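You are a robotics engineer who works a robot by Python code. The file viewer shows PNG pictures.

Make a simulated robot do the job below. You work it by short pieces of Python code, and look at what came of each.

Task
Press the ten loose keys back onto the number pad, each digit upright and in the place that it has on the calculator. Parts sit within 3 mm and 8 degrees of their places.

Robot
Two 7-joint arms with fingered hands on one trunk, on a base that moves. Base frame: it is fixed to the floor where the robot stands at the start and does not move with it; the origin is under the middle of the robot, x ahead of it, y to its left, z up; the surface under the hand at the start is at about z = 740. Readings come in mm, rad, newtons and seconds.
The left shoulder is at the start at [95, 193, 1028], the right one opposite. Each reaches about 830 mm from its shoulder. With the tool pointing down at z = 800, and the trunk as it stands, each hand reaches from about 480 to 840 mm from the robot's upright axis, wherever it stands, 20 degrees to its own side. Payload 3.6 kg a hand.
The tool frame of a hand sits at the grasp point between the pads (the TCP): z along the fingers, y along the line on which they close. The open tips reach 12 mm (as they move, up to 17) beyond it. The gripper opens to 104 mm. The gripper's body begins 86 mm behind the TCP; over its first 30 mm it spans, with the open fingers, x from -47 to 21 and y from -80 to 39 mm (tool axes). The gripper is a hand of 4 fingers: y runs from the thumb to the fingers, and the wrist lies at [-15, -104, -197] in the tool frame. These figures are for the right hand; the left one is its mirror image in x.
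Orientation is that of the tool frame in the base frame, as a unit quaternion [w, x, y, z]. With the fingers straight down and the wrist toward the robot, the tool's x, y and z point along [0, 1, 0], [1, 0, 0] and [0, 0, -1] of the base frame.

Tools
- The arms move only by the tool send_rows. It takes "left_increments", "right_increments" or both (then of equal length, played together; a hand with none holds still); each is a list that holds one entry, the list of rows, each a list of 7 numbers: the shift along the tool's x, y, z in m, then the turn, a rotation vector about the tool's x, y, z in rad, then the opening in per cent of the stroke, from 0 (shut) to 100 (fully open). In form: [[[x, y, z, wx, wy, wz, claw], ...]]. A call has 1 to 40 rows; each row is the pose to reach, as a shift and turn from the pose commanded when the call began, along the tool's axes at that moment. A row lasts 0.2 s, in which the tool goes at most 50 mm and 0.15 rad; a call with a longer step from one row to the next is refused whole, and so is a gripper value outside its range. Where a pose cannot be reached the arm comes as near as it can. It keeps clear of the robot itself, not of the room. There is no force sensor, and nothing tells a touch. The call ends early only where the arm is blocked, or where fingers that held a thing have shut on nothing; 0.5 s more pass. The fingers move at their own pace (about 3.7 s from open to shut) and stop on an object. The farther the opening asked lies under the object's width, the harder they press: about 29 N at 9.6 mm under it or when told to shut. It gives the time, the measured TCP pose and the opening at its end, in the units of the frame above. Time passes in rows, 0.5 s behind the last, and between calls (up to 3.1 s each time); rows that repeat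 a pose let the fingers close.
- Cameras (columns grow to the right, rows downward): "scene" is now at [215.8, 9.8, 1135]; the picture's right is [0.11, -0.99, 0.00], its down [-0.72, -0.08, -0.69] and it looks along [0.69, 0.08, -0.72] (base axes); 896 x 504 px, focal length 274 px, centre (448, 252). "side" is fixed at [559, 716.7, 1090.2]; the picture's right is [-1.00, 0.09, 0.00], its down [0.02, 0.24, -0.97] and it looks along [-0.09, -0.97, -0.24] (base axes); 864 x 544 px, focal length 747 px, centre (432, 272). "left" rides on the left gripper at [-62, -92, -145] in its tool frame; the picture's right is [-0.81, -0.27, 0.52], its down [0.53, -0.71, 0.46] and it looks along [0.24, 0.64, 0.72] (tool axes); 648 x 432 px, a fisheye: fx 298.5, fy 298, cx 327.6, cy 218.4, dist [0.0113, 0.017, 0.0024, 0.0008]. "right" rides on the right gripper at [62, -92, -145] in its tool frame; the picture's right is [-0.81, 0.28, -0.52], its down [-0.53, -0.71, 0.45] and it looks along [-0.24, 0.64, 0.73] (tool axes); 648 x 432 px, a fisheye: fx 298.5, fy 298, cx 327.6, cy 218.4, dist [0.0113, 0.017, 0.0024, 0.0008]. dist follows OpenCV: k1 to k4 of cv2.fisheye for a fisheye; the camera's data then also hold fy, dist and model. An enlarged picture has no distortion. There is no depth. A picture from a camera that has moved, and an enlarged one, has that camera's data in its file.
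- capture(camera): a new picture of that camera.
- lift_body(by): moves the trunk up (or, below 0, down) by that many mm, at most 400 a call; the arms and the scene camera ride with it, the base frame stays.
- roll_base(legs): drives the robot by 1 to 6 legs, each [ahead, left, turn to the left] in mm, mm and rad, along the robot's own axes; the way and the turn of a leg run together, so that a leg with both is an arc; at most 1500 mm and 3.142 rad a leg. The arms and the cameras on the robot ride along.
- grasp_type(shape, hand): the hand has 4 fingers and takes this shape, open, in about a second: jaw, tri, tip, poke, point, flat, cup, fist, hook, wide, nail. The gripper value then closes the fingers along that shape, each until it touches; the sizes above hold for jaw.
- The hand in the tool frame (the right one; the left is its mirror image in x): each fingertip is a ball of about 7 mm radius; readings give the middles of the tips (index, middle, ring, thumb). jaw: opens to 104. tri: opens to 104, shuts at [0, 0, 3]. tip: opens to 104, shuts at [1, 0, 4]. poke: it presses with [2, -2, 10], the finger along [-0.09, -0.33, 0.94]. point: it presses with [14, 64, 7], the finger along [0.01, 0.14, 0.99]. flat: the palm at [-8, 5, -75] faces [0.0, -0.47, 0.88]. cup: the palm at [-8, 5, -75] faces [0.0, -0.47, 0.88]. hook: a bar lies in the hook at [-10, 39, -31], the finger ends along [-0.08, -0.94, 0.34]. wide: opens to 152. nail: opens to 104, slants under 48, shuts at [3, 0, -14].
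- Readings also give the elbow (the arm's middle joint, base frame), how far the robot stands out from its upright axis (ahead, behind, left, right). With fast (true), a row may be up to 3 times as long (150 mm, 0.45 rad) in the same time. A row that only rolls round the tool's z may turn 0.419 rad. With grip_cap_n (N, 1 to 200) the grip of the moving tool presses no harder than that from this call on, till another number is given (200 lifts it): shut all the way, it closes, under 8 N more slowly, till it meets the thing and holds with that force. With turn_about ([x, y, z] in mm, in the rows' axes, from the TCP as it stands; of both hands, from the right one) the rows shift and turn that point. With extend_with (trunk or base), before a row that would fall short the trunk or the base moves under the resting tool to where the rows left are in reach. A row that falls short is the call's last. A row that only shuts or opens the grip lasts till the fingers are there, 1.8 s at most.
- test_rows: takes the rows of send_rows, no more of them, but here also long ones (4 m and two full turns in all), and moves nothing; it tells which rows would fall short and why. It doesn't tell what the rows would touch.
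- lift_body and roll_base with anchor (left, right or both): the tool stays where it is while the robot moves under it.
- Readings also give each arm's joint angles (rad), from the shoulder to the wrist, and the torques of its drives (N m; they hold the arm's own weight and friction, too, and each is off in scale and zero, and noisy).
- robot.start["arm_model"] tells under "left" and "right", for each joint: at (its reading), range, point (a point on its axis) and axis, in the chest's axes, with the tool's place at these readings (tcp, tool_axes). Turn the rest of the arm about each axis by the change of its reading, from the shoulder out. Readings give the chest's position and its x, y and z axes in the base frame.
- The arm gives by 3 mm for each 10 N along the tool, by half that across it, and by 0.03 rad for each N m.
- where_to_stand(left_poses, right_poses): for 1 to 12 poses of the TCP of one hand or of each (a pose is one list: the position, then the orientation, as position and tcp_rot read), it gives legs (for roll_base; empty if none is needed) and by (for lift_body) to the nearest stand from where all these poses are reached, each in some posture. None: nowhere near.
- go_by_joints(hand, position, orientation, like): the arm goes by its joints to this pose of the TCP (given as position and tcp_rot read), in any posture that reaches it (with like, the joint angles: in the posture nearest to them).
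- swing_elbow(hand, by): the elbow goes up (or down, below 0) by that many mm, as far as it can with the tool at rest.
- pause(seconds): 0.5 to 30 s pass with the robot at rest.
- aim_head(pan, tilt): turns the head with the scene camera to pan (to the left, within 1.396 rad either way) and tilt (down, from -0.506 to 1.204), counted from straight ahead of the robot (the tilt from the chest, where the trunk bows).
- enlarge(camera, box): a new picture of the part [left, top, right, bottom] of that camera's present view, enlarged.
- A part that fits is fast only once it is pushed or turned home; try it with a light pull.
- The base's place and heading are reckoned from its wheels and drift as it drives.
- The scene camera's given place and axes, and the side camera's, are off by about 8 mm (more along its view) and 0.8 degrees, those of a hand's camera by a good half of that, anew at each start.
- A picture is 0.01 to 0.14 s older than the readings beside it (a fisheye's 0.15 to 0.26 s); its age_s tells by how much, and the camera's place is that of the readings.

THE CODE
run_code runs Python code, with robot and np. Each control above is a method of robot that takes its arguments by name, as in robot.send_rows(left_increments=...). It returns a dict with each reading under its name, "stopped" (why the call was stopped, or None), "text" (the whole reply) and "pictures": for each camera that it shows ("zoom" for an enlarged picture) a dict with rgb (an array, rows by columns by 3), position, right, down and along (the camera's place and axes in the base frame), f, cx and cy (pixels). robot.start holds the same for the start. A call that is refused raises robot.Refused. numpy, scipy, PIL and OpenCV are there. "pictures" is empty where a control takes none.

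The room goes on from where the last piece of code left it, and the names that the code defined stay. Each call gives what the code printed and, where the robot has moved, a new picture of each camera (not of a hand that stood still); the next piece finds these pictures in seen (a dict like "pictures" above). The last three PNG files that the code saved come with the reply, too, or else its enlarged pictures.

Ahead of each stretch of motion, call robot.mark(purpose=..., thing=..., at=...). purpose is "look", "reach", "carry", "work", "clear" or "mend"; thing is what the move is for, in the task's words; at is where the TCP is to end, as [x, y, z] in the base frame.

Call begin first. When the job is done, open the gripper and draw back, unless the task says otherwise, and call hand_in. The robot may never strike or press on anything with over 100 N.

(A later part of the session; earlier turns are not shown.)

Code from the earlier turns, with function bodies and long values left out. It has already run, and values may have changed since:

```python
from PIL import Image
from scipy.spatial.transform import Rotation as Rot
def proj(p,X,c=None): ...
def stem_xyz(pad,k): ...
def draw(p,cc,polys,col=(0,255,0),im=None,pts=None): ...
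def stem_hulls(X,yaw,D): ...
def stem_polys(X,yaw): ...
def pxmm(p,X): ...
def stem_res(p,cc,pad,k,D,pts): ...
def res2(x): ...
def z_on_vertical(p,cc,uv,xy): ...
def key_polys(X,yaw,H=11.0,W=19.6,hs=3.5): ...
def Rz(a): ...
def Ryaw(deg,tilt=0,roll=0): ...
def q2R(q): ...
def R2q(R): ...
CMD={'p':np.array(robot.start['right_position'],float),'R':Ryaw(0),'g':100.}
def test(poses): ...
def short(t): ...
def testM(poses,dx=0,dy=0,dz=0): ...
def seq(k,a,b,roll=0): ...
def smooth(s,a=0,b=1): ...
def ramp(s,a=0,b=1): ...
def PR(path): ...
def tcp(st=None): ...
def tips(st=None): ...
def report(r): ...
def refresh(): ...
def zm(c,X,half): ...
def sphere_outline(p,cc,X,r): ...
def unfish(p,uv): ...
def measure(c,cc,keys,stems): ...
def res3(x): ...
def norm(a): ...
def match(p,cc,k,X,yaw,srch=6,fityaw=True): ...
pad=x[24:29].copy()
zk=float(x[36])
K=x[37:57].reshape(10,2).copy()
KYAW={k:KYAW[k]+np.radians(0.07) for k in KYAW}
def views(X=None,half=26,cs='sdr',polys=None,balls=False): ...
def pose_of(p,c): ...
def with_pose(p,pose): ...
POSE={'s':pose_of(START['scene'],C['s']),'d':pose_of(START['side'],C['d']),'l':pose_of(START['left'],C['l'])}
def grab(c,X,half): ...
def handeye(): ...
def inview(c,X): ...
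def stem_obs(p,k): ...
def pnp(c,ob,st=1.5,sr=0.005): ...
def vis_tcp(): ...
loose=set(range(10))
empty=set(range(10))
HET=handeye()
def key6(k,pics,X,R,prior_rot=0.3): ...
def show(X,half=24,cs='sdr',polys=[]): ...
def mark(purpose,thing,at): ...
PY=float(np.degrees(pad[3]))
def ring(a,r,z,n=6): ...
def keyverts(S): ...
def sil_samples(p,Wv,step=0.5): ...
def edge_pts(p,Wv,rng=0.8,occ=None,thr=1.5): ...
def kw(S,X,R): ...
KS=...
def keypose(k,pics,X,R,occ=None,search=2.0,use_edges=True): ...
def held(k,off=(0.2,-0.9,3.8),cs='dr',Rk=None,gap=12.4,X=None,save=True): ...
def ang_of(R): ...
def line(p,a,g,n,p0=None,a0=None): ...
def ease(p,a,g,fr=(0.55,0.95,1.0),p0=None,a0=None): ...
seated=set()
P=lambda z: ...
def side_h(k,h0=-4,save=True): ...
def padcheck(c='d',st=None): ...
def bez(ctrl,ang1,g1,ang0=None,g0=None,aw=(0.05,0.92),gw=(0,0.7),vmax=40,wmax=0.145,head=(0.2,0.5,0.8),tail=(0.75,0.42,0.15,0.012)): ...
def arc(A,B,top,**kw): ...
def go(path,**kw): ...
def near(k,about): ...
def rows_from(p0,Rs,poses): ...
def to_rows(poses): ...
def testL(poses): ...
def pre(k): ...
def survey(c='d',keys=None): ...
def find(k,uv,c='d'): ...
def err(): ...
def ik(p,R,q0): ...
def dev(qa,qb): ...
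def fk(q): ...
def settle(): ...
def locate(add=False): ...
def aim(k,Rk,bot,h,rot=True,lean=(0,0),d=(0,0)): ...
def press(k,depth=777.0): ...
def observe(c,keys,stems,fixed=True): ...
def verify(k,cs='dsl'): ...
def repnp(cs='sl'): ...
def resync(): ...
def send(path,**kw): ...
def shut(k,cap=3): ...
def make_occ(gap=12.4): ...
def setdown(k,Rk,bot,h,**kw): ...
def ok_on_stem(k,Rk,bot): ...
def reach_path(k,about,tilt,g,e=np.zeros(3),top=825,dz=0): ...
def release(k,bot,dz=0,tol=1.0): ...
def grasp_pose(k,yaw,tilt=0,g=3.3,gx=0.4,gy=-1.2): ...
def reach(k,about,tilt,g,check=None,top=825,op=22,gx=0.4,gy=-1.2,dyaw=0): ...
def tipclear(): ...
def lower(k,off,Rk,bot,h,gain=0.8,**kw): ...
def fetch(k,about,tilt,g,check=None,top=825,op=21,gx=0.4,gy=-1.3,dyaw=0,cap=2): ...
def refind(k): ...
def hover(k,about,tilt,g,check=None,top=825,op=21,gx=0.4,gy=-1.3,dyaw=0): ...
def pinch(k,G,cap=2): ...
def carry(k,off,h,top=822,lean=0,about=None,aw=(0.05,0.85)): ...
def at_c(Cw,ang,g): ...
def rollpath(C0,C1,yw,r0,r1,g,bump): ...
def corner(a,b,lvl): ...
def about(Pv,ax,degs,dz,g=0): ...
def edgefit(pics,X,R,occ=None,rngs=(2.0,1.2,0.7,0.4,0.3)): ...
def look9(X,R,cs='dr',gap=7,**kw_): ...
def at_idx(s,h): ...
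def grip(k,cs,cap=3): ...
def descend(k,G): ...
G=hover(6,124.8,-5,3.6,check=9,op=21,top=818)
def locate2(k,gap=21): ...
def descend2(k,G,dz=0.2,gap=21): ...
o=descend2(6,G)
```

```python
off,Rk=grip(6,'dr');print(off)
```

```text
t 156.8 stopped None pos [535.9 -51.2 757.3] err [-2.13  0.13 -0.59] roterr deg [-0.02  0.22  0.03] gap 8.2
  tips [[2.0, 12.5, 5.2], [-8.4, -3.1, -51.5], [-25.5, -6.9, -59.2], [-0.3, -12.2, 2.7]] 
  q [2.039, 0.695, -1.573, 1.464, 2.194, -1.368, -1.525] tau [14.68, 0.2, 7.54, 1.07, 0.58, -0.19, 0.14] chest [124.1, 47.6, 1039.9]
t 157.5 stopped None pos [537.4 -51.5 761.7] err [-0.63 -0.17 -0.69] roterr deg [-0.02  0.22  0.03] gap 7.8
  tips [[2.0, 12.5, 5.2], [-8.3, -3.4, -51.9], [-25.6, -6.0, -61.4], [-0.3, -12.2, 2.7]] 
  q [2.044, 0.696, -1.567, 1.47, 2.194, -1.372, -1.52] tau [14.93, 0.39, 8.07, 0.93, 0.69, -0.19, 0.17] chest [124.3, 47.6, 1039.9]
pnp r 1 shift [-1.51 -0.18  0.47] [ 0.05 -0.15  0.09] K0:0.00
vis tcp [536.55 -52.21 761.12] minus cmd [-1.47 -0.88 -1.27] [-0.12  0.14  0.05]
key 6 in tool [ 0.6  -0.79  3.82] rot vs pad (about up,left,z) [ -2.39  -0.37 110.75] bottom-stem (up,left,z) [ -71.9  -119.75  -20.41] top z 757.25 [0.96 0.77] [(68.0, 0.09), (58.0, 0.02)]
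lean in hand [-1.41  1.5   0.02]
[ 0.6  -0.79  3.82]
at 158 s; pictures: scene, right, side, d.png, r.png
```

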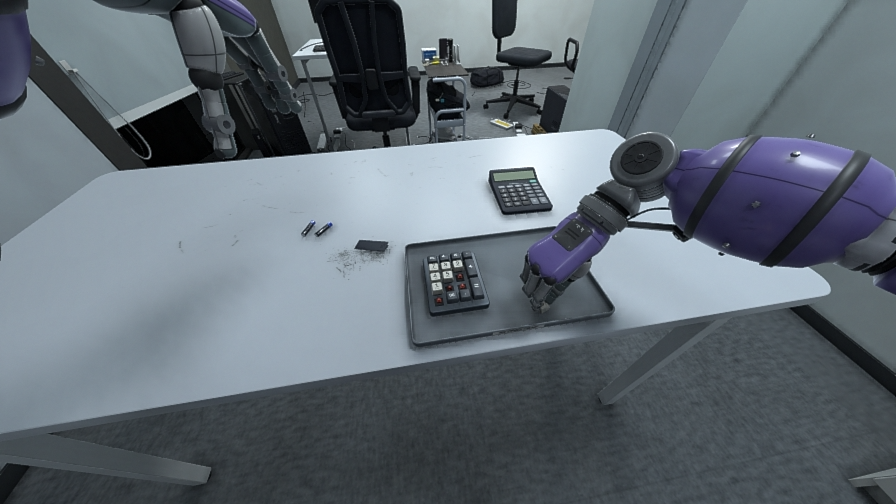

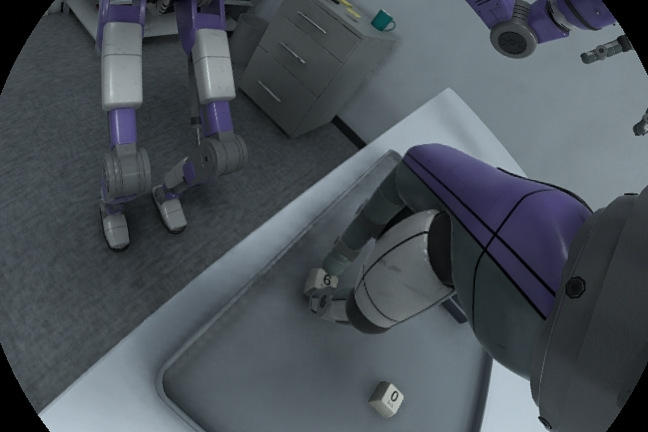

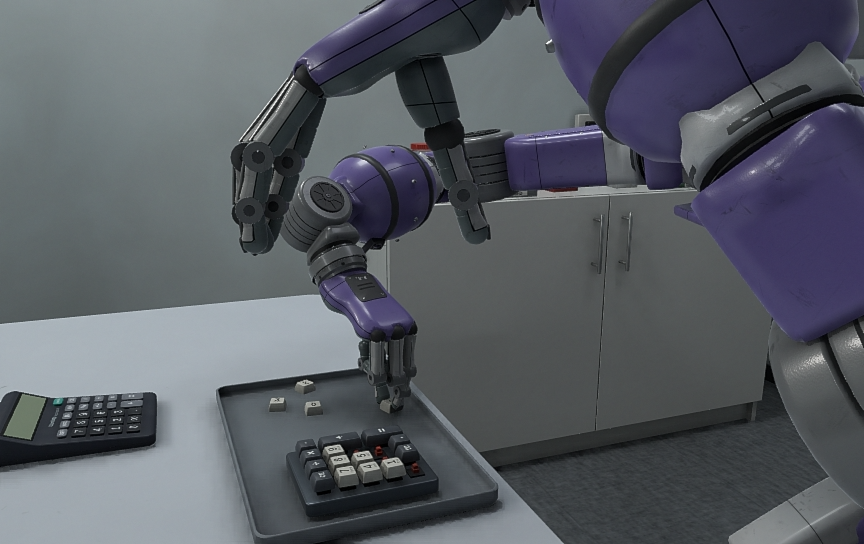

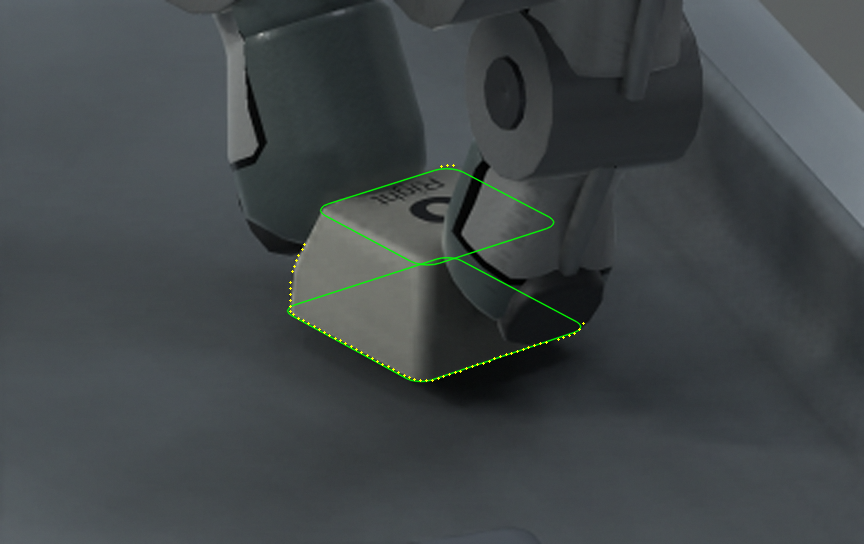

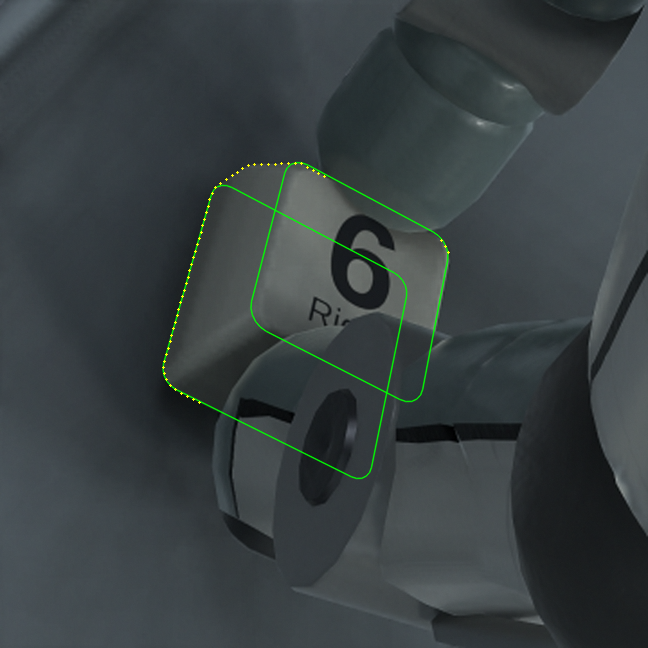

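```python
EPAD=np.array([0.2,0.3,0.0]);CS='dr'
X,Rk,bot=carry(6,off,4.8,top=812,lean=5)
```

```text
t 162.4 stopped None pos [571.4  82.  786.2] err [ 0.16  0.93 -0.12] roterr deg [ 0.14 -0.04  0.18] gap 8.1
  tips [[2.0, 12.5, 5.2], [-8.5, -2.7, -53.5], [-25.6, -6.0, -61.4], [0.4, -12.8, 2.9]] 
  q [2.129, 0.449, -1.712, 2.073, 0.595, -1.358, 1.536] tau [13.29, -0.05, 8.18, 1.21, -0.73, 0.01, 0.11] chest [124.3, 47.5, 1040.0]
pnp r 12 shift [ 0.95 -0.02  0.36] [ 0.07 -0.19  0.05] K0:0.02 K2:0.01 K3:0.02 CE:0.00 div:0.01 eq:0.04 00:0.05 P4:0.01 P1:0.03 P5:0.03 P7:0.00 S0:0.08
vis tcp [571.81  80.98 786.4 ] minus cmd [ 0.57 -0.1   0.07] [0.16 0.07 0.12]
key 6 in tool [ 0.48 -0.43  4.49] rot vs pad (about up,left,z) [ 0.98 -3.12 -1.83] bottom-stem (up,left,z) [ 0.38 -0.42  4.25] top z 781.90 [0.97 0.97] [(89.0, 0.04), (57.0, 0.09)]
index, thumb above key tops [2.95, -2.37]
at 163 s; pictures: scene, right, side, d.png, r.png
```

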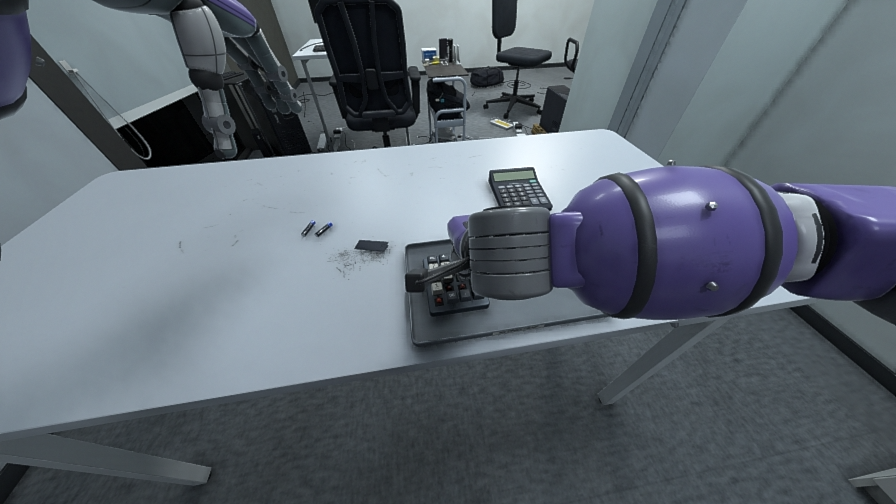

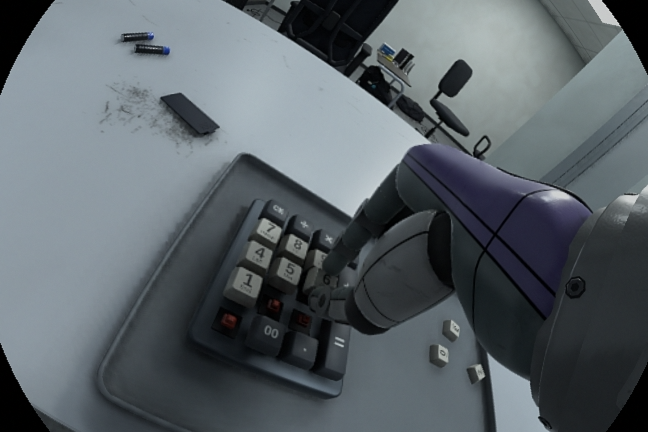

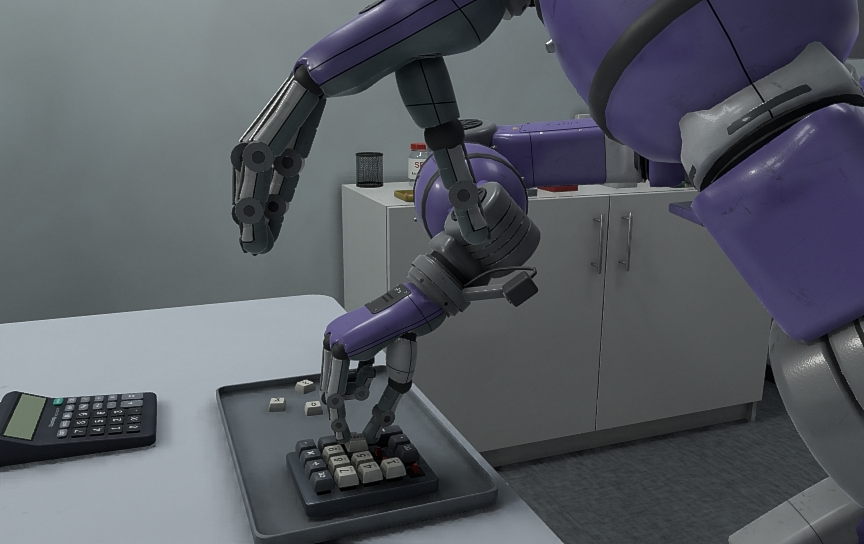

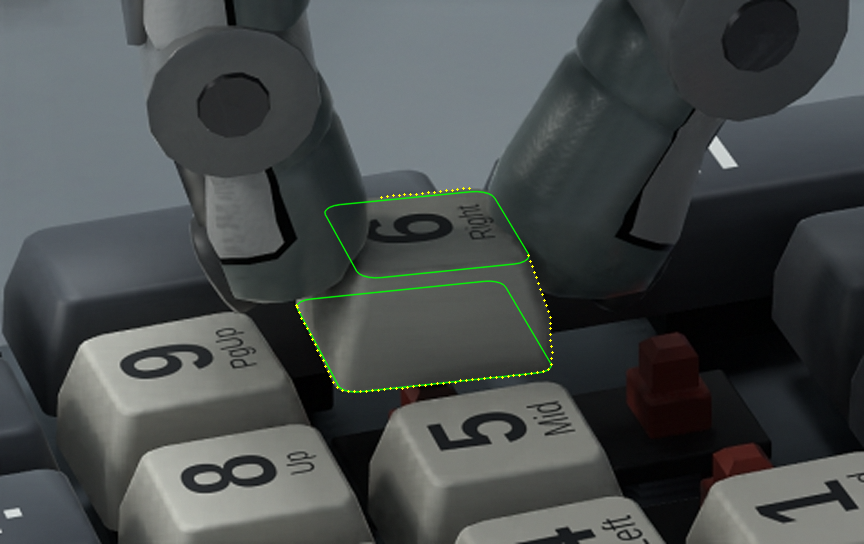

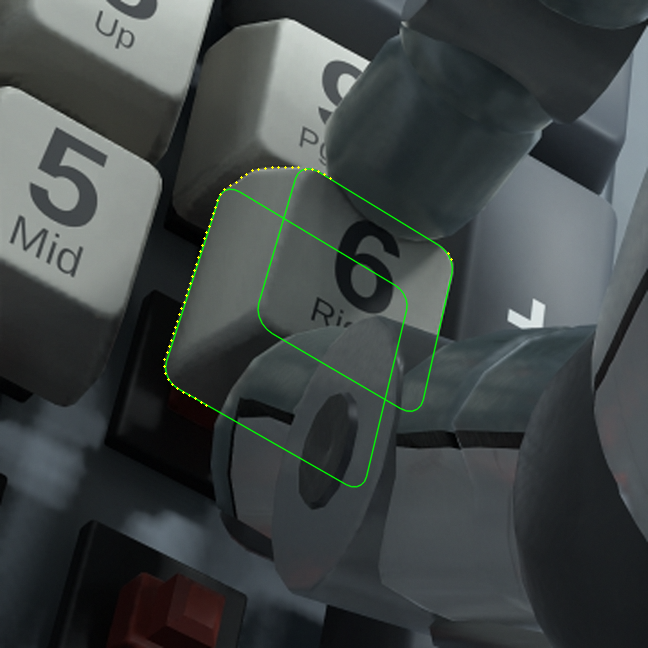

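```python
p,R=vis_tcp();off=R.T@(X-p)
X,Rk,bot=lower(6,off,Rk,bot,2.0,rot=False)
d=(stem_xyz(pad,6)-bot)[:2]
if np.linalg.norm(d)<0.6 and bot[2]-pad[2]<3:
    X,Rk,bot=release(6,bot,tol=0.8)
    if ok_on_stem(6,Rk,bot):
        press(6); print('pressed')
    else: print('NOT on stem')
```

```text
correction [-0.39  0.24 -2.25] [0. 0. 0.]
t 163.5 stopped None pos [571.   81.  784.1] err [ 0.15 -0.31  0.03] roterr deg [ 0.14 -0.04  0.18] gap 8.1
  tips [[1.3, 11.1, 4.1], [-8.5, -2.7, -53.5], [-25.6, -6.0, -61.4], [-1.2, -14.1, 3.0]] 
  q [2.126, 0.45, -1.714, 2.073, 0.592, -1.354, 1.536] tau [13.37, -1.12, 7.85, 1.06, -0.75, -0.13, 0.11] chest [124.3, 47.6, 1040.0]
pnp r 12 shift [ 1.52 -0.16  0.49] [ 0.08 -0.2   0.05] K0:0.02 K2:0.01 K3:0.02 CE:0.01 div:0.01 eq:0.05 P4:0.01 P1:0.02 P5:0.02 P7:0.01 S0:0.09 S2:0.11
vis tcp [571.81  80.9  784.47] minus cmd [ 0.96 -0.41  0.4 ] [0.17 0.07 0.12]
key 6 in tool [-0.28 -1.2   4.9 ] rot vs pad (about up,left,z) [ 0.19 -7.32  1.35] bottom-stem (up,left,z) [ 0.36 -1.33  1.85] top z 779.44 [0.97 0.97] [(50.0, 0.04), (58.0, 0.08)]
index, thumb above key tops [1.02, -4.3]
at 164 s; pictures: scene, side, d.png, r.png
```

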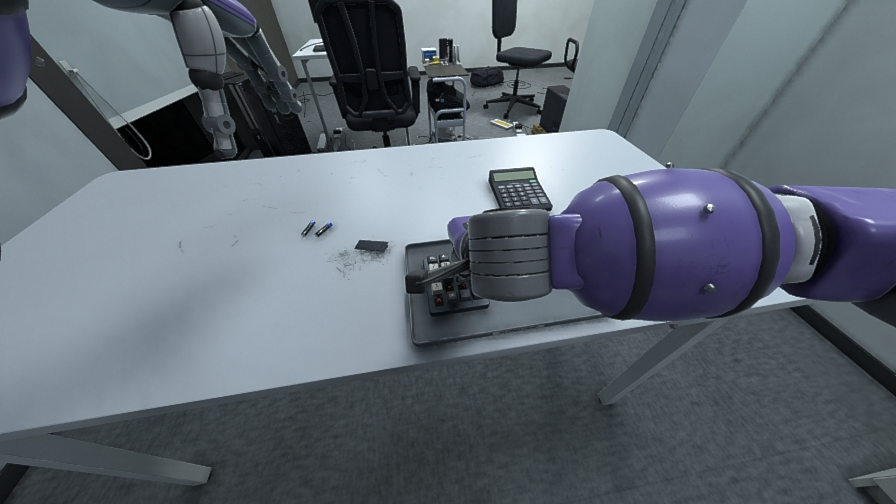

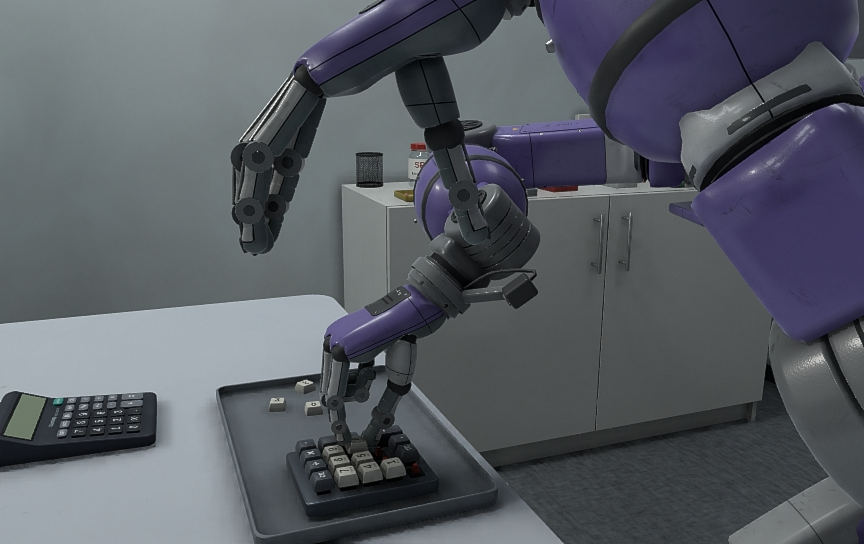

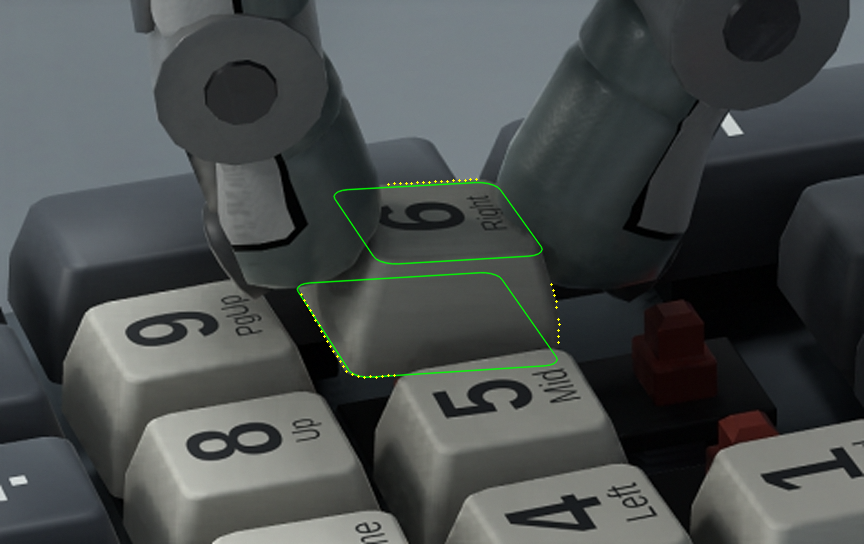

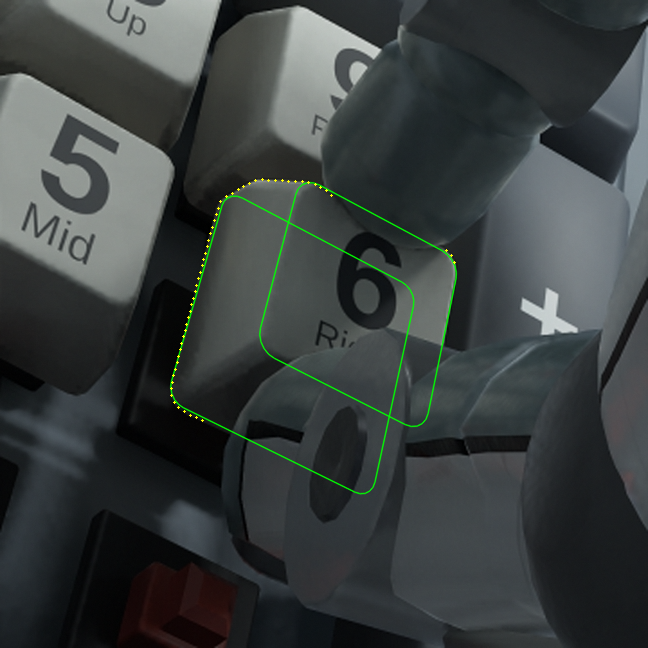

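```python
p,R=vis_tcp();off=R.T@(X-p)
locate();X,Rk,bot=held(6,off,Rk=Rk,cs=CS)
p,R=vis_tcp();off=R.T@(X-p)
if off[2]<5.6:
    X,Rk,bot=lower(6,off,Rk,bot,bot[2]-pad[2]-0.4,gain=0.95,rot=False)
    d=(stem_xyz(pad,6)-bot)[:2]
    if np.linalg.norm(d)<0.6 and bot[2]-pad[2]<3:
        X,Rk,bot=release(6,bot,tol=0.8)
        if ok_on_stem(6,Rk,bot):
            press(6); print('pressed')
        else: print('NOT on stem')
```

```text
pnp r 12 shift [ 1.52 -0.16  0.48] [ 0.08 -0.2   0.05] K0:0.02 K2:0.01 K3:0.02 CE:0.01 div:0.01 eq:0.05 P4:0.01 P1:0.02 P5:0.02 P7:0.01 S0:0.09 S2:0.13
vis tcp [571.81  80.9  784.47] minus cmd [ 0.95 -0.41  0.4 ] [0.17 0.07 0.12]
key 6 in tool [-0.29 -1.2   4.9 ] rot vs pad (about up,left,z) [ 0.19 -7.28  1.26] bottom-stem (up,left,z) [ 0.36 -1.34  1.85] top z 779.43 [0.97 0.97] [(50.0, 0.04), (58.0, 0.08)]
correction [-0.69  1.13 -0.4 ] [0. 0. 0.]
t 164.5 stopped None pos [570.1  82.2 784.5] err [-0.07 -0.24  0.83] roterr deg [ 0.14 -0.04  0.18] gap 6.7
  tips [[1.1, 12.5, 5.0], [-8.5, -2.7, -53.5], [-25.6, -6.0, -61.4], [-0.5, -13.4, 4.8]] 
  q [2.122, 0.447, -1.714, 2.075, 0.586, -1.358, 1.539] tau [13.1, -1.1, 8.03, 0.49, -0.76, -0.09, 0.21] chest [124.3, 47.6, 1040.0]
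pnp r 12 shift [1.22 0.49 0.39] [ 0.09 -0.2   0.06] K0:0.03 K2:0.01 K3:0.03 CE:0.01 div:0.01 eq:0.10 00:0.03 P4:0.03 P1:0.05 P5:0.02 P7:0.00 S0:0.09
vis tcp [570.64  81.85 783.6 ] minus cmd [ 0.47 -0.59 -0.08] [0.17 0.07 0.13]
key 6 in tool [ 0.28 -0.73  4.93] rot vs pad (about up,left,z) [ 1.04 -6.69 -1.9 ] bottom-stem (up,left,z) [-0.1   0.56  1.01] top z 778.61 [0.97 0.98] [(51.0, 0.12), (59.0, 0.06)]
index, thumb above key tops [0.15, -5.18]
t 166.9 stopped None pos [570.1  82.1 784.4] err [-0.26  0.05  0.73] roterr deg [ 0.14 -0.04  0.18] gap 22.1
  tips [[0.1, 17.5, 4.1], [-9.2, -2.8, -49.2], [-24.8, -6.7, -57.0], [0.6, -17.7, 3.1]] 
  q [2.122, 0.447, -1.714, 2.075, 0.586, -1.358, 1.539] tau [13.33, -0.7, 8.38, 0.97, -0.73, -0.11, 0.14] chest [124.3, 47.6, 1040.0]
pnp r 11 shift [0.66 0.45 0.44] [ 0.1  -0.15  0.06] K0:0.01 K2:0.01 K3:0.02 CE:0.02 div:0.02 P4:0.04 P1:0.02 P7:0.02 P8:0.02 S0:0.08 S2:0.21
vis tcp [570.77  81.81 783.38] minus cmd [ 0.41 -0.25 -0.29] [0.16 0.02 0.11]
key 6 in tool [-0.14 -0.08  8.29] rot vs pad (about up,left,z) [ 0.75 -0.56 -1.76] bottom-stem (up,left,z) [ 0.15  0.   -2.46] top z 775.21 [0.96 0.92] [(80.0, 0.08), (87.0, 0.06)]
t 170.0 stopped None pos [572.9  83.4 780.6] err [-0.39  1.04  3.6 ] roterr deg [ 0.16  0.02 -0.06] gap 0.0
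  tips [[2.1, 5.3, 3.9], [-8.6, -2.9, -56.1], [-25.2, -4.4, -63.2], [-1.5, -7.0, 2.7]] 
  q [2.166, 0.421, -1.682, 1.948, 0.85, -1.293, 1.379] tau [10.72, -0.88, 4.87, 0.05, -0.09, -0.2, 0.07] chest [124.5, 46.0, 1038.2]
pressed: bottom edge -0.84
pressed
at 170 s; pictures: scene, right, side, r.png, d.png
```

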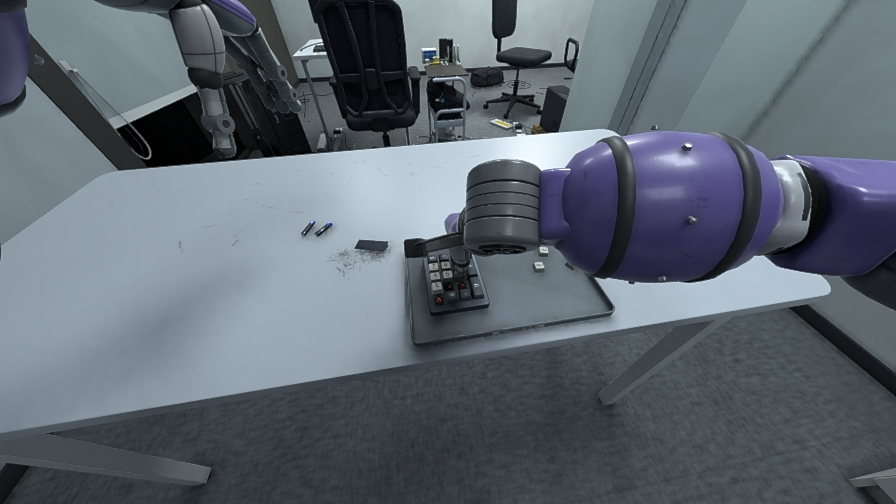

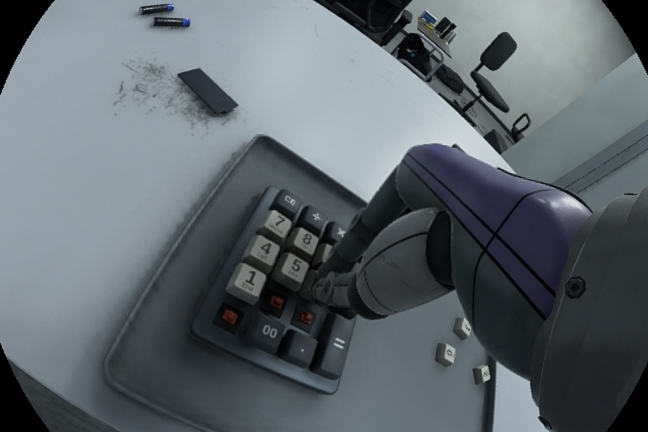

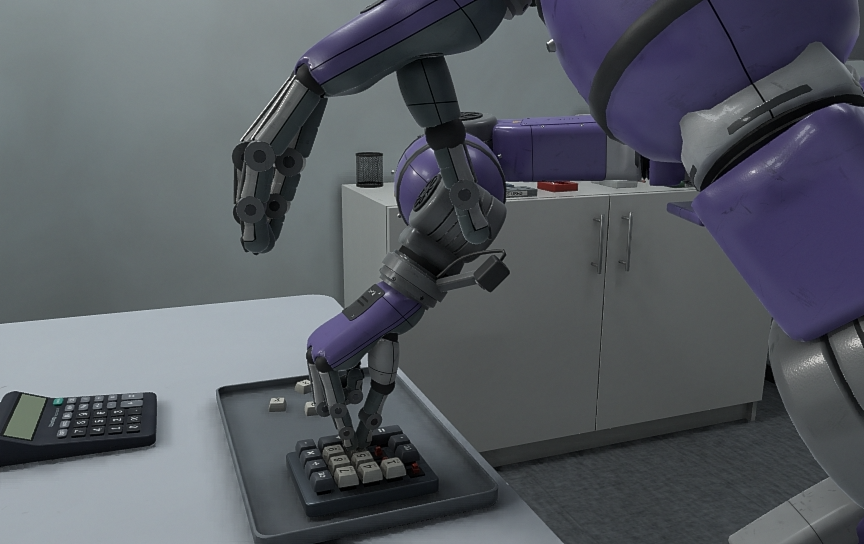

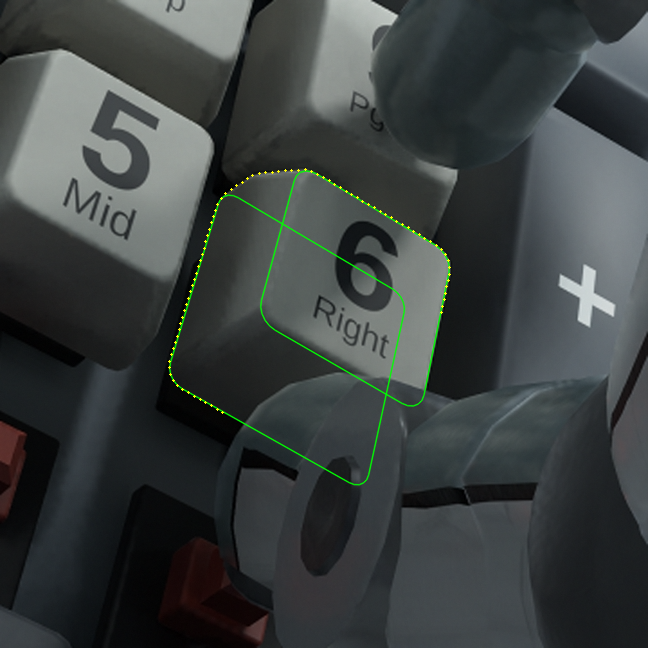

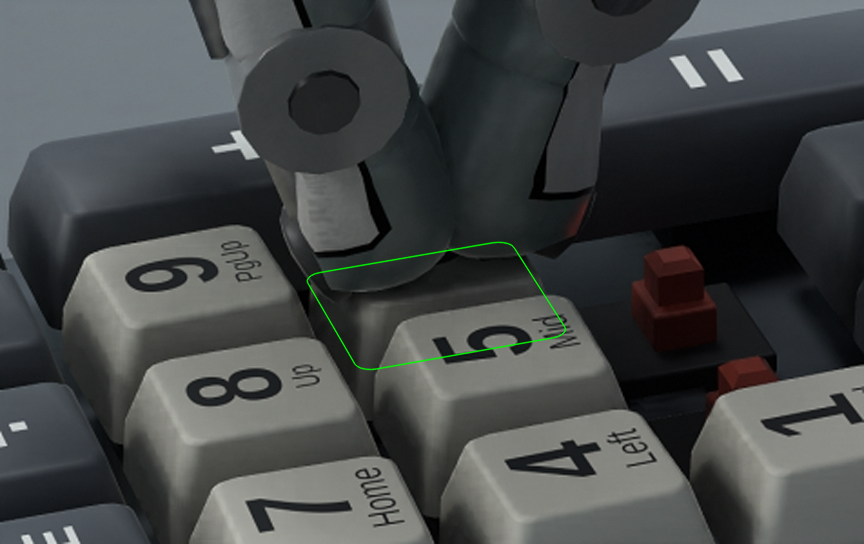

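```python
seated.add(6)
print(near(0,100.4),K[0],np.degrees(KYAW[0]))
def hover2(k,about,tilt,g,check=None,top=818,op=21,gx=0.4,gy=-1.3,dyaw=0,e=(0,0,0)):
    yw=near(k,about)+dyaw;G=grasp_pose(k,yw,tilt,g,gx,gy);p0=CMD['p']
    mark('reach','key %d'%k,G)
    path=[(p0+[0,0,7],CMD['ang'],CMD['g'])]+bez(arc(p0+[0,0,7],G+[0,0,15]-np.array(e),top),[yw,tilt,0],op,aw=(0.05,0.88),gw=(0.05,0.3),head=(0.3,0.6,0.85),tail=(0.75,0.45,0.15))
    go(path);settle();return G
G=hover2(0,100.4,-5,3.65,e=(-0.8,-0.5,0))
locate2(0);repnp();verify(6,'dsl');print(refind(0))
```

```text
100.51765067295038 [621.37 -57.55] 100.51765067295038
t 173.5 stopped None pos [620.9 -56.8 772.4] err [-1.49 -0.79 -0.74] roterr deg [ 0.06  0.02 -0.29] gap 21.5
  tips [[-0.3, 18.4, 3.8], [-7.5, -3.8, -46.5], [-24.8, -7.9, -55.3], [-0.3, -18.4, 3.0]] 
  q [2.002, 0.644, -1.433, 1.241, 2.11, -1.269, -1.285] tau [15.65, 0.35, 7.78, 1.42, 0.52, 0.13, 0.18] chest [125.0, 46.1, 1038.6]
own key [np.float64(0.93)] [(96, np.float64(0.01))] [1.47 0.16 0.94]
pnp r 13 shift [-1.88 -1.32 -0.36] [-0.22  0.16  0.32] K2:0.06 div:0.03 mul:0.05 eq:0.05 00:0.09 P4:0.04 P1:0.04 P5:0.06 P7:0.05 P8:0.03 P9:0.04 S2:0.16 K0:0.06
vis tcp [620.71 -56.62 772.94] minus cmd [-1.68 -0.61 -0.19] [-0.03  0.06 -0.41] key in tool [-0.51 -2.63 18.39]
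pnp s 10 shift [-0.52  0.1   0.12] [-0.01  0.07 -0.05] K0:0.00 K2:0.00 K3:0.01 CE:0.02 div:0.02 eq:0.03 00:0.03 S0:0.03 S2:0.03 S3:0.10
pnp l 8 shift [-0.2  -0.26  0.22] [-0.02  0.04  0.04] CE:0.02 div:0.01 mul:0.07 eq:0.10 00:0.10 S0:0.11 S2:0.03 S3:0.06
key 6 off seat (up,left,z) [-0.08 -0.12 -0.01] yaw -1.2 ray miss [0.02 0.03 0.04] [0.97 0.99 1.  ]
refind 0 s [-0.  0.] -0.1 0.989
True
at 174 s; pictures: scene, right, side, r.png
```

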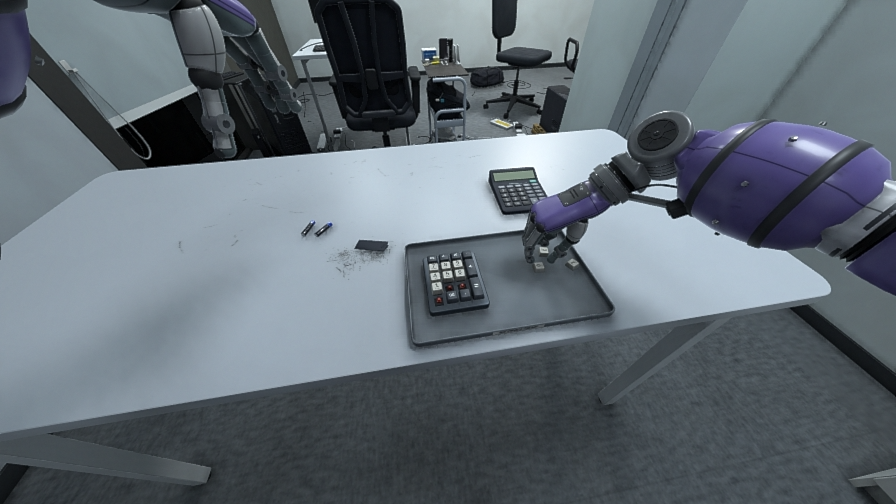

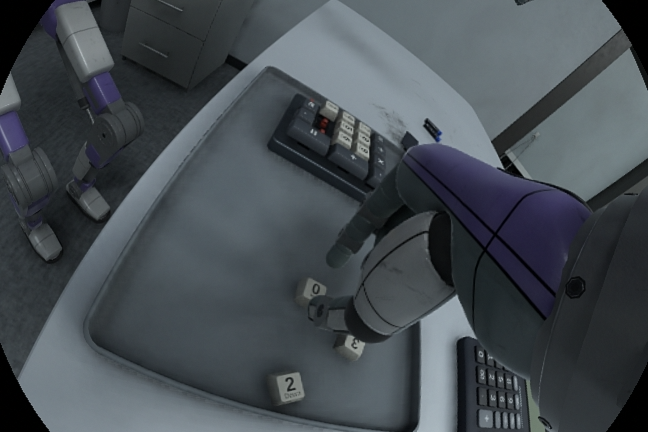

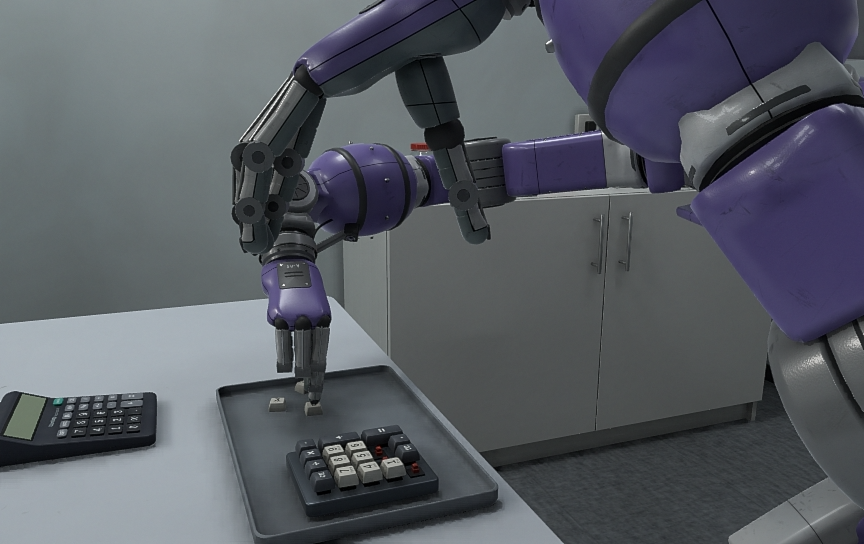

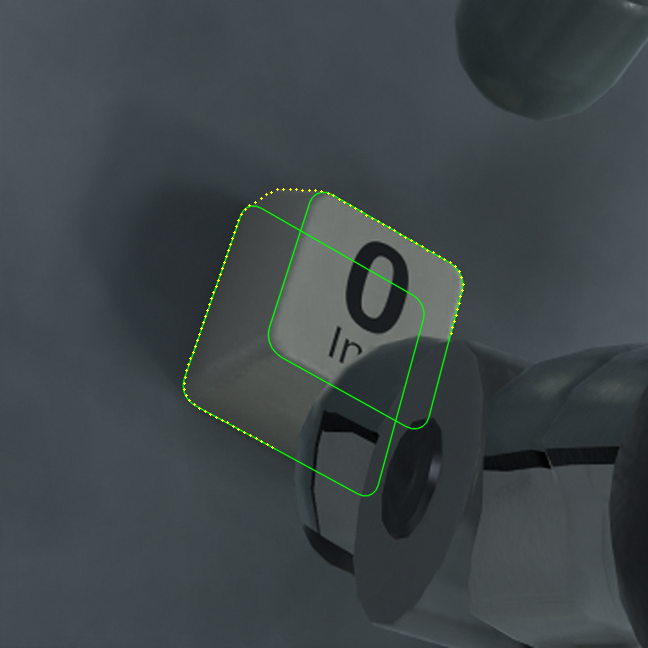

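```python
def descend2(k,G,dz=0.2,gap=21,gain=0.95):
    E=G-np.r_[err()[:2]*gain,dz]
    r=go(ease(E,CMD['ang'],CMD['g'],(0.4,0.85,1)));settle();locate2(k,gap);p,R=vis_tcp();o=R.T@(np.r_[K[k],zk]-p);return o
o=descend2(0,G,dz=0.15)
if o[2]<3.95 and abs(o[0]-0.4)<0.9 and abs(o[1]+1.3)<1.0:
    repnp('s');off,Rk=grip(0,'sr');print(off)
```

```text
t 174.8 stopped None pos [622.3 -56.8 758.3] err [-0.88 -0.87  0.31] roterr deg [ 0.06  0.02 -0.29] gap 21.3
  tips [[-0.3, 18.4, 3.8], [-7.5, -3.8, -46.5], [-24.8, -7.9, -55.3], [-0.3, -18.4, 3.0]] 
  q [1.974, 0.635, -1.431, 1.223, 2.1, -1.255, -1.307] tau [15.27, 0.13, 8.06, 0.93, 0.48, -0.09, 0.14] chest [124.9, 46.1, 1038.6]
pnp r 14 shift [-1.99 -1.39 -1.02] [-0.27  0.18  0.33] K0:0.04 K2:0.05 div:0.03 mul:0.05 eq:0.05 00:0.12 P4:0.03 P1:0.03 P5:0.04 P7:0.05 P8:0.03 P9:0.03 P6:0.06 S2:0.15
vis tcp [621.43 -57.11 758.17] minus cmd [-1.75 -1.18  0.19] [-0.05  0.05 -0.46] key in tool [ 0.13 -0.74  3.74]
pnp s 9 shift [-0.12 -0.   -0.02] [-0.    0.01 -0.  ] K0:0.01 K2:0.00 CE:0.01 div:0.01 eq:0.04 00:0.04 S0:0.02 S2:0.03 S3:0.10
t 176.4 stopped None pos [622.2 -56.8 758.2] err [-0.98 -0.87  0.21] roterr deg [ 0.06  0.02 -0.29] gap 11.3
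  tips [[2.0, 12.2, 3.8], [-8.2, -3.9, -51.3], [-25.1, -7.1, -58.8], [-0.3, -14.6, 3.0]] 
  q [1.974, 0.635, -1.431, 1.223, 2.1, -1.255, -1.307] tau [15.83, 0.52, 7.77, 1.5, 0.6, -0.06, 0.14] chest [124.9, 46.1, 1038.6]
t 177.2 stopped None pos [622.5 -56.2 762.1] err [-0.68 -0.27 -0.39] roterr deg [ 0.06  0.02 -0.29] gap 9.6
  tips [[2.0, 12.2, 3.8], [-8.5, -4.0, -52.9], [-25.0, -5.5, -59.9], [-0.3, -14.6, 3.0]] 
  q [1.979, 0.637, -1.428, 1.23, 2.098, -1.26, -1.299] tau [16.57, 0.75, 8.44, 1.15, 0.74, -0.09, 0.06] chest [125.0, 46.1, 1038.6]
pnp r 13 shift [-2.05 -1.64 -0.51] [-0.26  0.2   0.3 ] K2:0.03 div:0.03 mul:0.04 eq:0.04 00:0.12 P4:0.04 P1:0.02 P5:0.05 P7:0.04 P8:0.03 P9:0.05 P6:0.07 S2:0.16
vis tcp [621.35 -56.59 762.49] minus cmd [-1.84 -0.65  0.  ] [-0.04  0.01 -0.45]
key 0 in tool [ 0.07 -0.7   4.29] rot vs pad (about up,left,z) [ 1.75 -0.64 85.97] bottom-stem (up,left,z) [  50.16 -189.06  -19.51] top z 758.15 [0.98 0.98] [(82.0, 0.09), (57.0, 0.03)]
lean in hand [ 0.77 -1.5   0.01]
[ 0.07 -0.7   4.29]
at 178 s; pictures: scene, right, side, s.png, r.png
```

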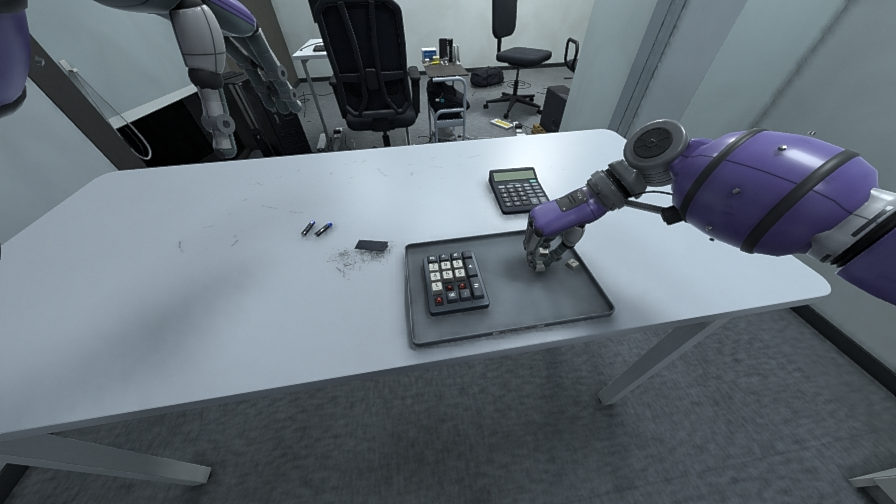

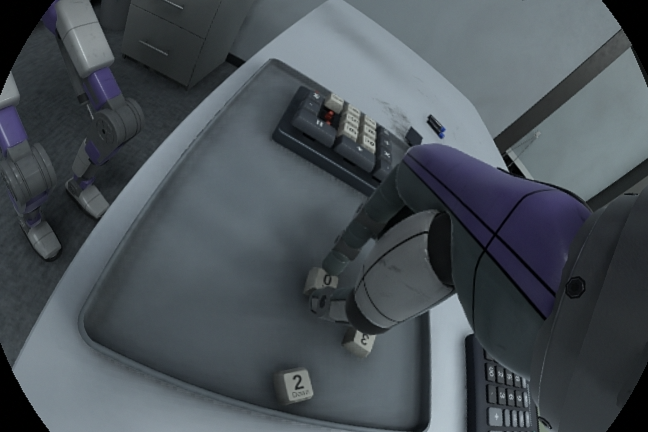

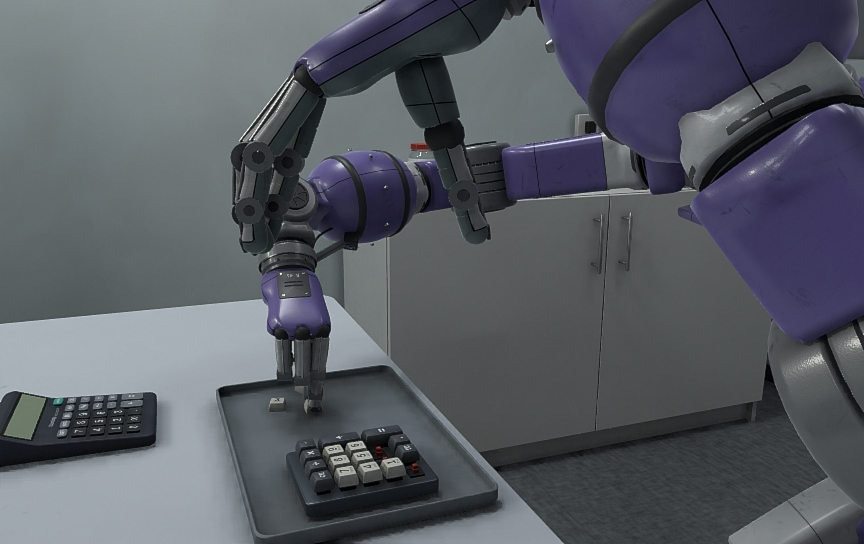

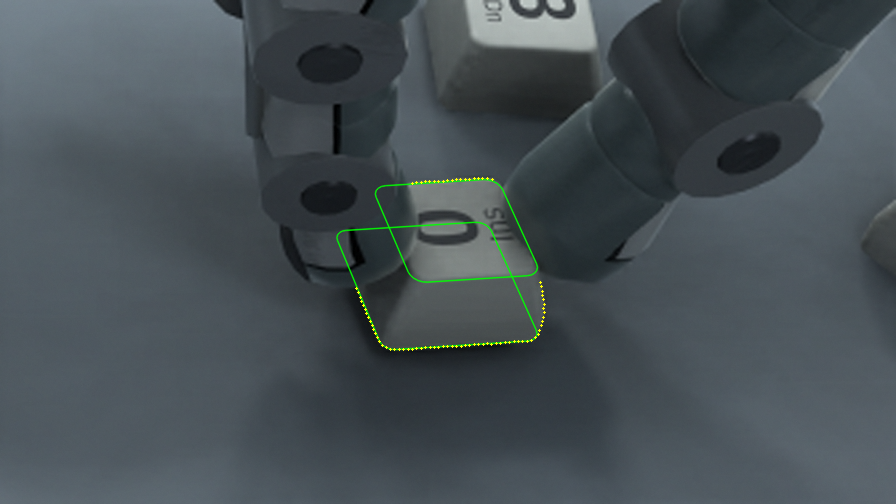

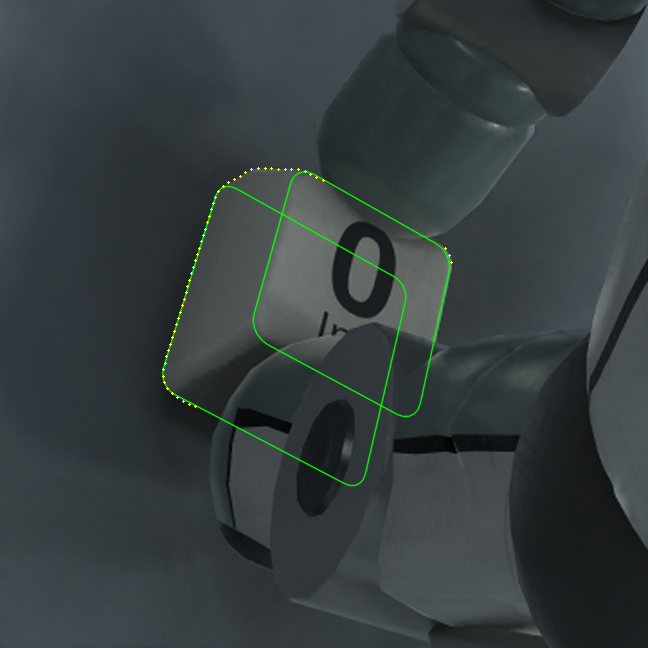

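```python
def carry_path(k,off,h,top=822,lean=0,about=None,aw=(0.05,0.85)):
    a0=CMD['ang'];yaw1=a0[0]+PY-np.degrees(KYAW[k]);about=PY if about is None else about;yaw1+=360*np.round((about-yaw1)/360);assert abs(yaw1-about)<10
    a1=[yaw1,a0[1]-lean,a0[2]];Rk=Ryaw(*a1)@CMD['R'].T@Rz(KYAW[k])
    B=stem_xyz(pad,k)+[0,0,h]+KS[5]*Rk[:,2]-Ryaw(*a1)@off-EPAD
    p0=CMD['p'];path=[(p0+[0,0,z],a0,0) for z in (2,6)]
    path+=bez(arc(p0+[0,0,6],B,top),a1,0,aw=aw,head=(0.22,0.45,0.75),tail=(0.7,0.4,0.15))
    return path
EPAD=np.array([0.5,0.2,0.0])
for p,a,g in carry_path(0,off,4.8,top=808,lean=2.5):
    R=Ryaw(*a);q=[Rz(pad[3]).T@(p+R@v-stem_xyz(pad,0))-[0,0,6] for v in (np.array([0,14.5,12.4]),np.array([0,-18.5,12.0]))]
    print(np.round(p,1),np.round(a,1),np.round(q[0],1),np.round(q[1],1))
```

```text
[623.2 -55.9 764.5] [100.5  -5.    0. ] [  53.9 -173.5  -20.4] [  50.6 -206.2  -22.8]
[623.2 -55.9 768.5] [100.5  -5.    0. ] [  53.9 -173.5  -16.4] [  50.6 -206.2  -18.8]
[622.6 -55.  776.6] [100.4  -5.    0. ] [  53.6 -172.4   -8.2] [  50.3 -205.2  -10.7]
[619.5 -50.  785.5] [97.1 -5.1  0. ] [  52.9 -166.8    0.6] [  47.6 -199.3   -1.9]
[614.4 -41.8 791.2] [91.2 -5.3  0. ] [  51.9 -157.9    6.4] [  43.3 -189.6    3.8]
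[607.1 -30.3 795.6] [83.4 -5.5  0. ] [  50.2 -145.4   10.9] [  37.4 -175.7    8.2]
[599.5 -18.1 798.6] [75.7 -5.7  0. ] [  48.2 -132.4   14. ] [  31.4 -160.7   11.1]
[591.4  -5.2 800.7] [67.9 -5.9  0. ] [  45.9 -119.    16.1] [  25.4 -144.7   13.1]
[583.    8.3 802.1] [60.1 -6.2  0. ] [  43.2 -105.1   17.6] [  19.4 -127.8   14.4]
[574.3  22.2 803. ] [52.3 -6.4  0. ] [ 40.1 -90.9  18.6] [  13.5 -110.2   15.3]
[565.3  36.5 803.5] [44.5 -6.6  0. ] [ 36.7 -76.4  19.1] [  7.8 -91.9  15.7]
[556.   51.4 803.5] [36.7 -6.9  0. ] [ 32.9 -61.5  19.2] [  2.1 -73.   15.6]
[546.4  66.8 802.9] [28.9 -7.1  0. ] [ 28.6 -46.1  18.6] [ -3.4 -53.2  15. ]
[536.   83.4 801.3] [21.1 -7.3  0. ] [ 23.7 -29.4  17.1] [ -9.  -32.1  13.3]
[527.   97.7 798.5] [15.6 -7.5  0. ] [ 19.2 -14.6  14.3] [-13.6 -14.2  10.4]
[520.  108.9 792.1] [14.5 -7.5  0. ] [15.6 -2.2  7.9] [-17.2  -1.2   4. ]
[519.1 110.3 786.8] [14.5 -7.5  0. ] [15.1 -0.6  2.7] [-17.6   0.4  -1.3]
at 178 s; pictures: none, as the robot has not moved
```

```python
CS='dr'
X,Rk,bot=carry(0,off,4.8,top=808,lean=2.5)
```

```text
t 181.6 stopped None pos [519.5 111.5 785.8] err [ 0.38  1.18 -1.01] roterr deg [ 0.21 -0.16  0.04] gap 8.3
  tips [[2.0, 12.2, 3.8], [-8.5, -4.0, -52.9], [-25.0, -5.5, -59.9], [-0.1, -12.8, 2.9]] 
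  q [2.079, 0.344, -1.662, 2.159, 0.614, -1.539, 1.606] tau [12.15, -0.35, 7.6, 0.73, -0.78, -0.05, 0.09] chest [124.1, 47.9, 1039.7]
pnp r 2 shift [-0.32  0.3  -0.24] [-0.02  0.05  0.08] CE:0.02 P7:0.02
vis tcp [518.65 110.26 786.65] minus cmd [-0.46 -0.06 -0.16] [ 0.03 -0.02 -0.09]
key 0 in tool [ 0.05 -0.3   4.92] rot vs pad (about up,left,z) [ 0.76 -5.34 -0.25] bottom-stem (up,left,z) [-0.03  0.13  4.11] top z 781.73 [0.97 0.98] [(87.0, 0.04), (57.0, 0.06)]
index, thumb above key tops [2.51, -1.42]
at 182 s; pictures: scene, right, side, d.png, r.png
```

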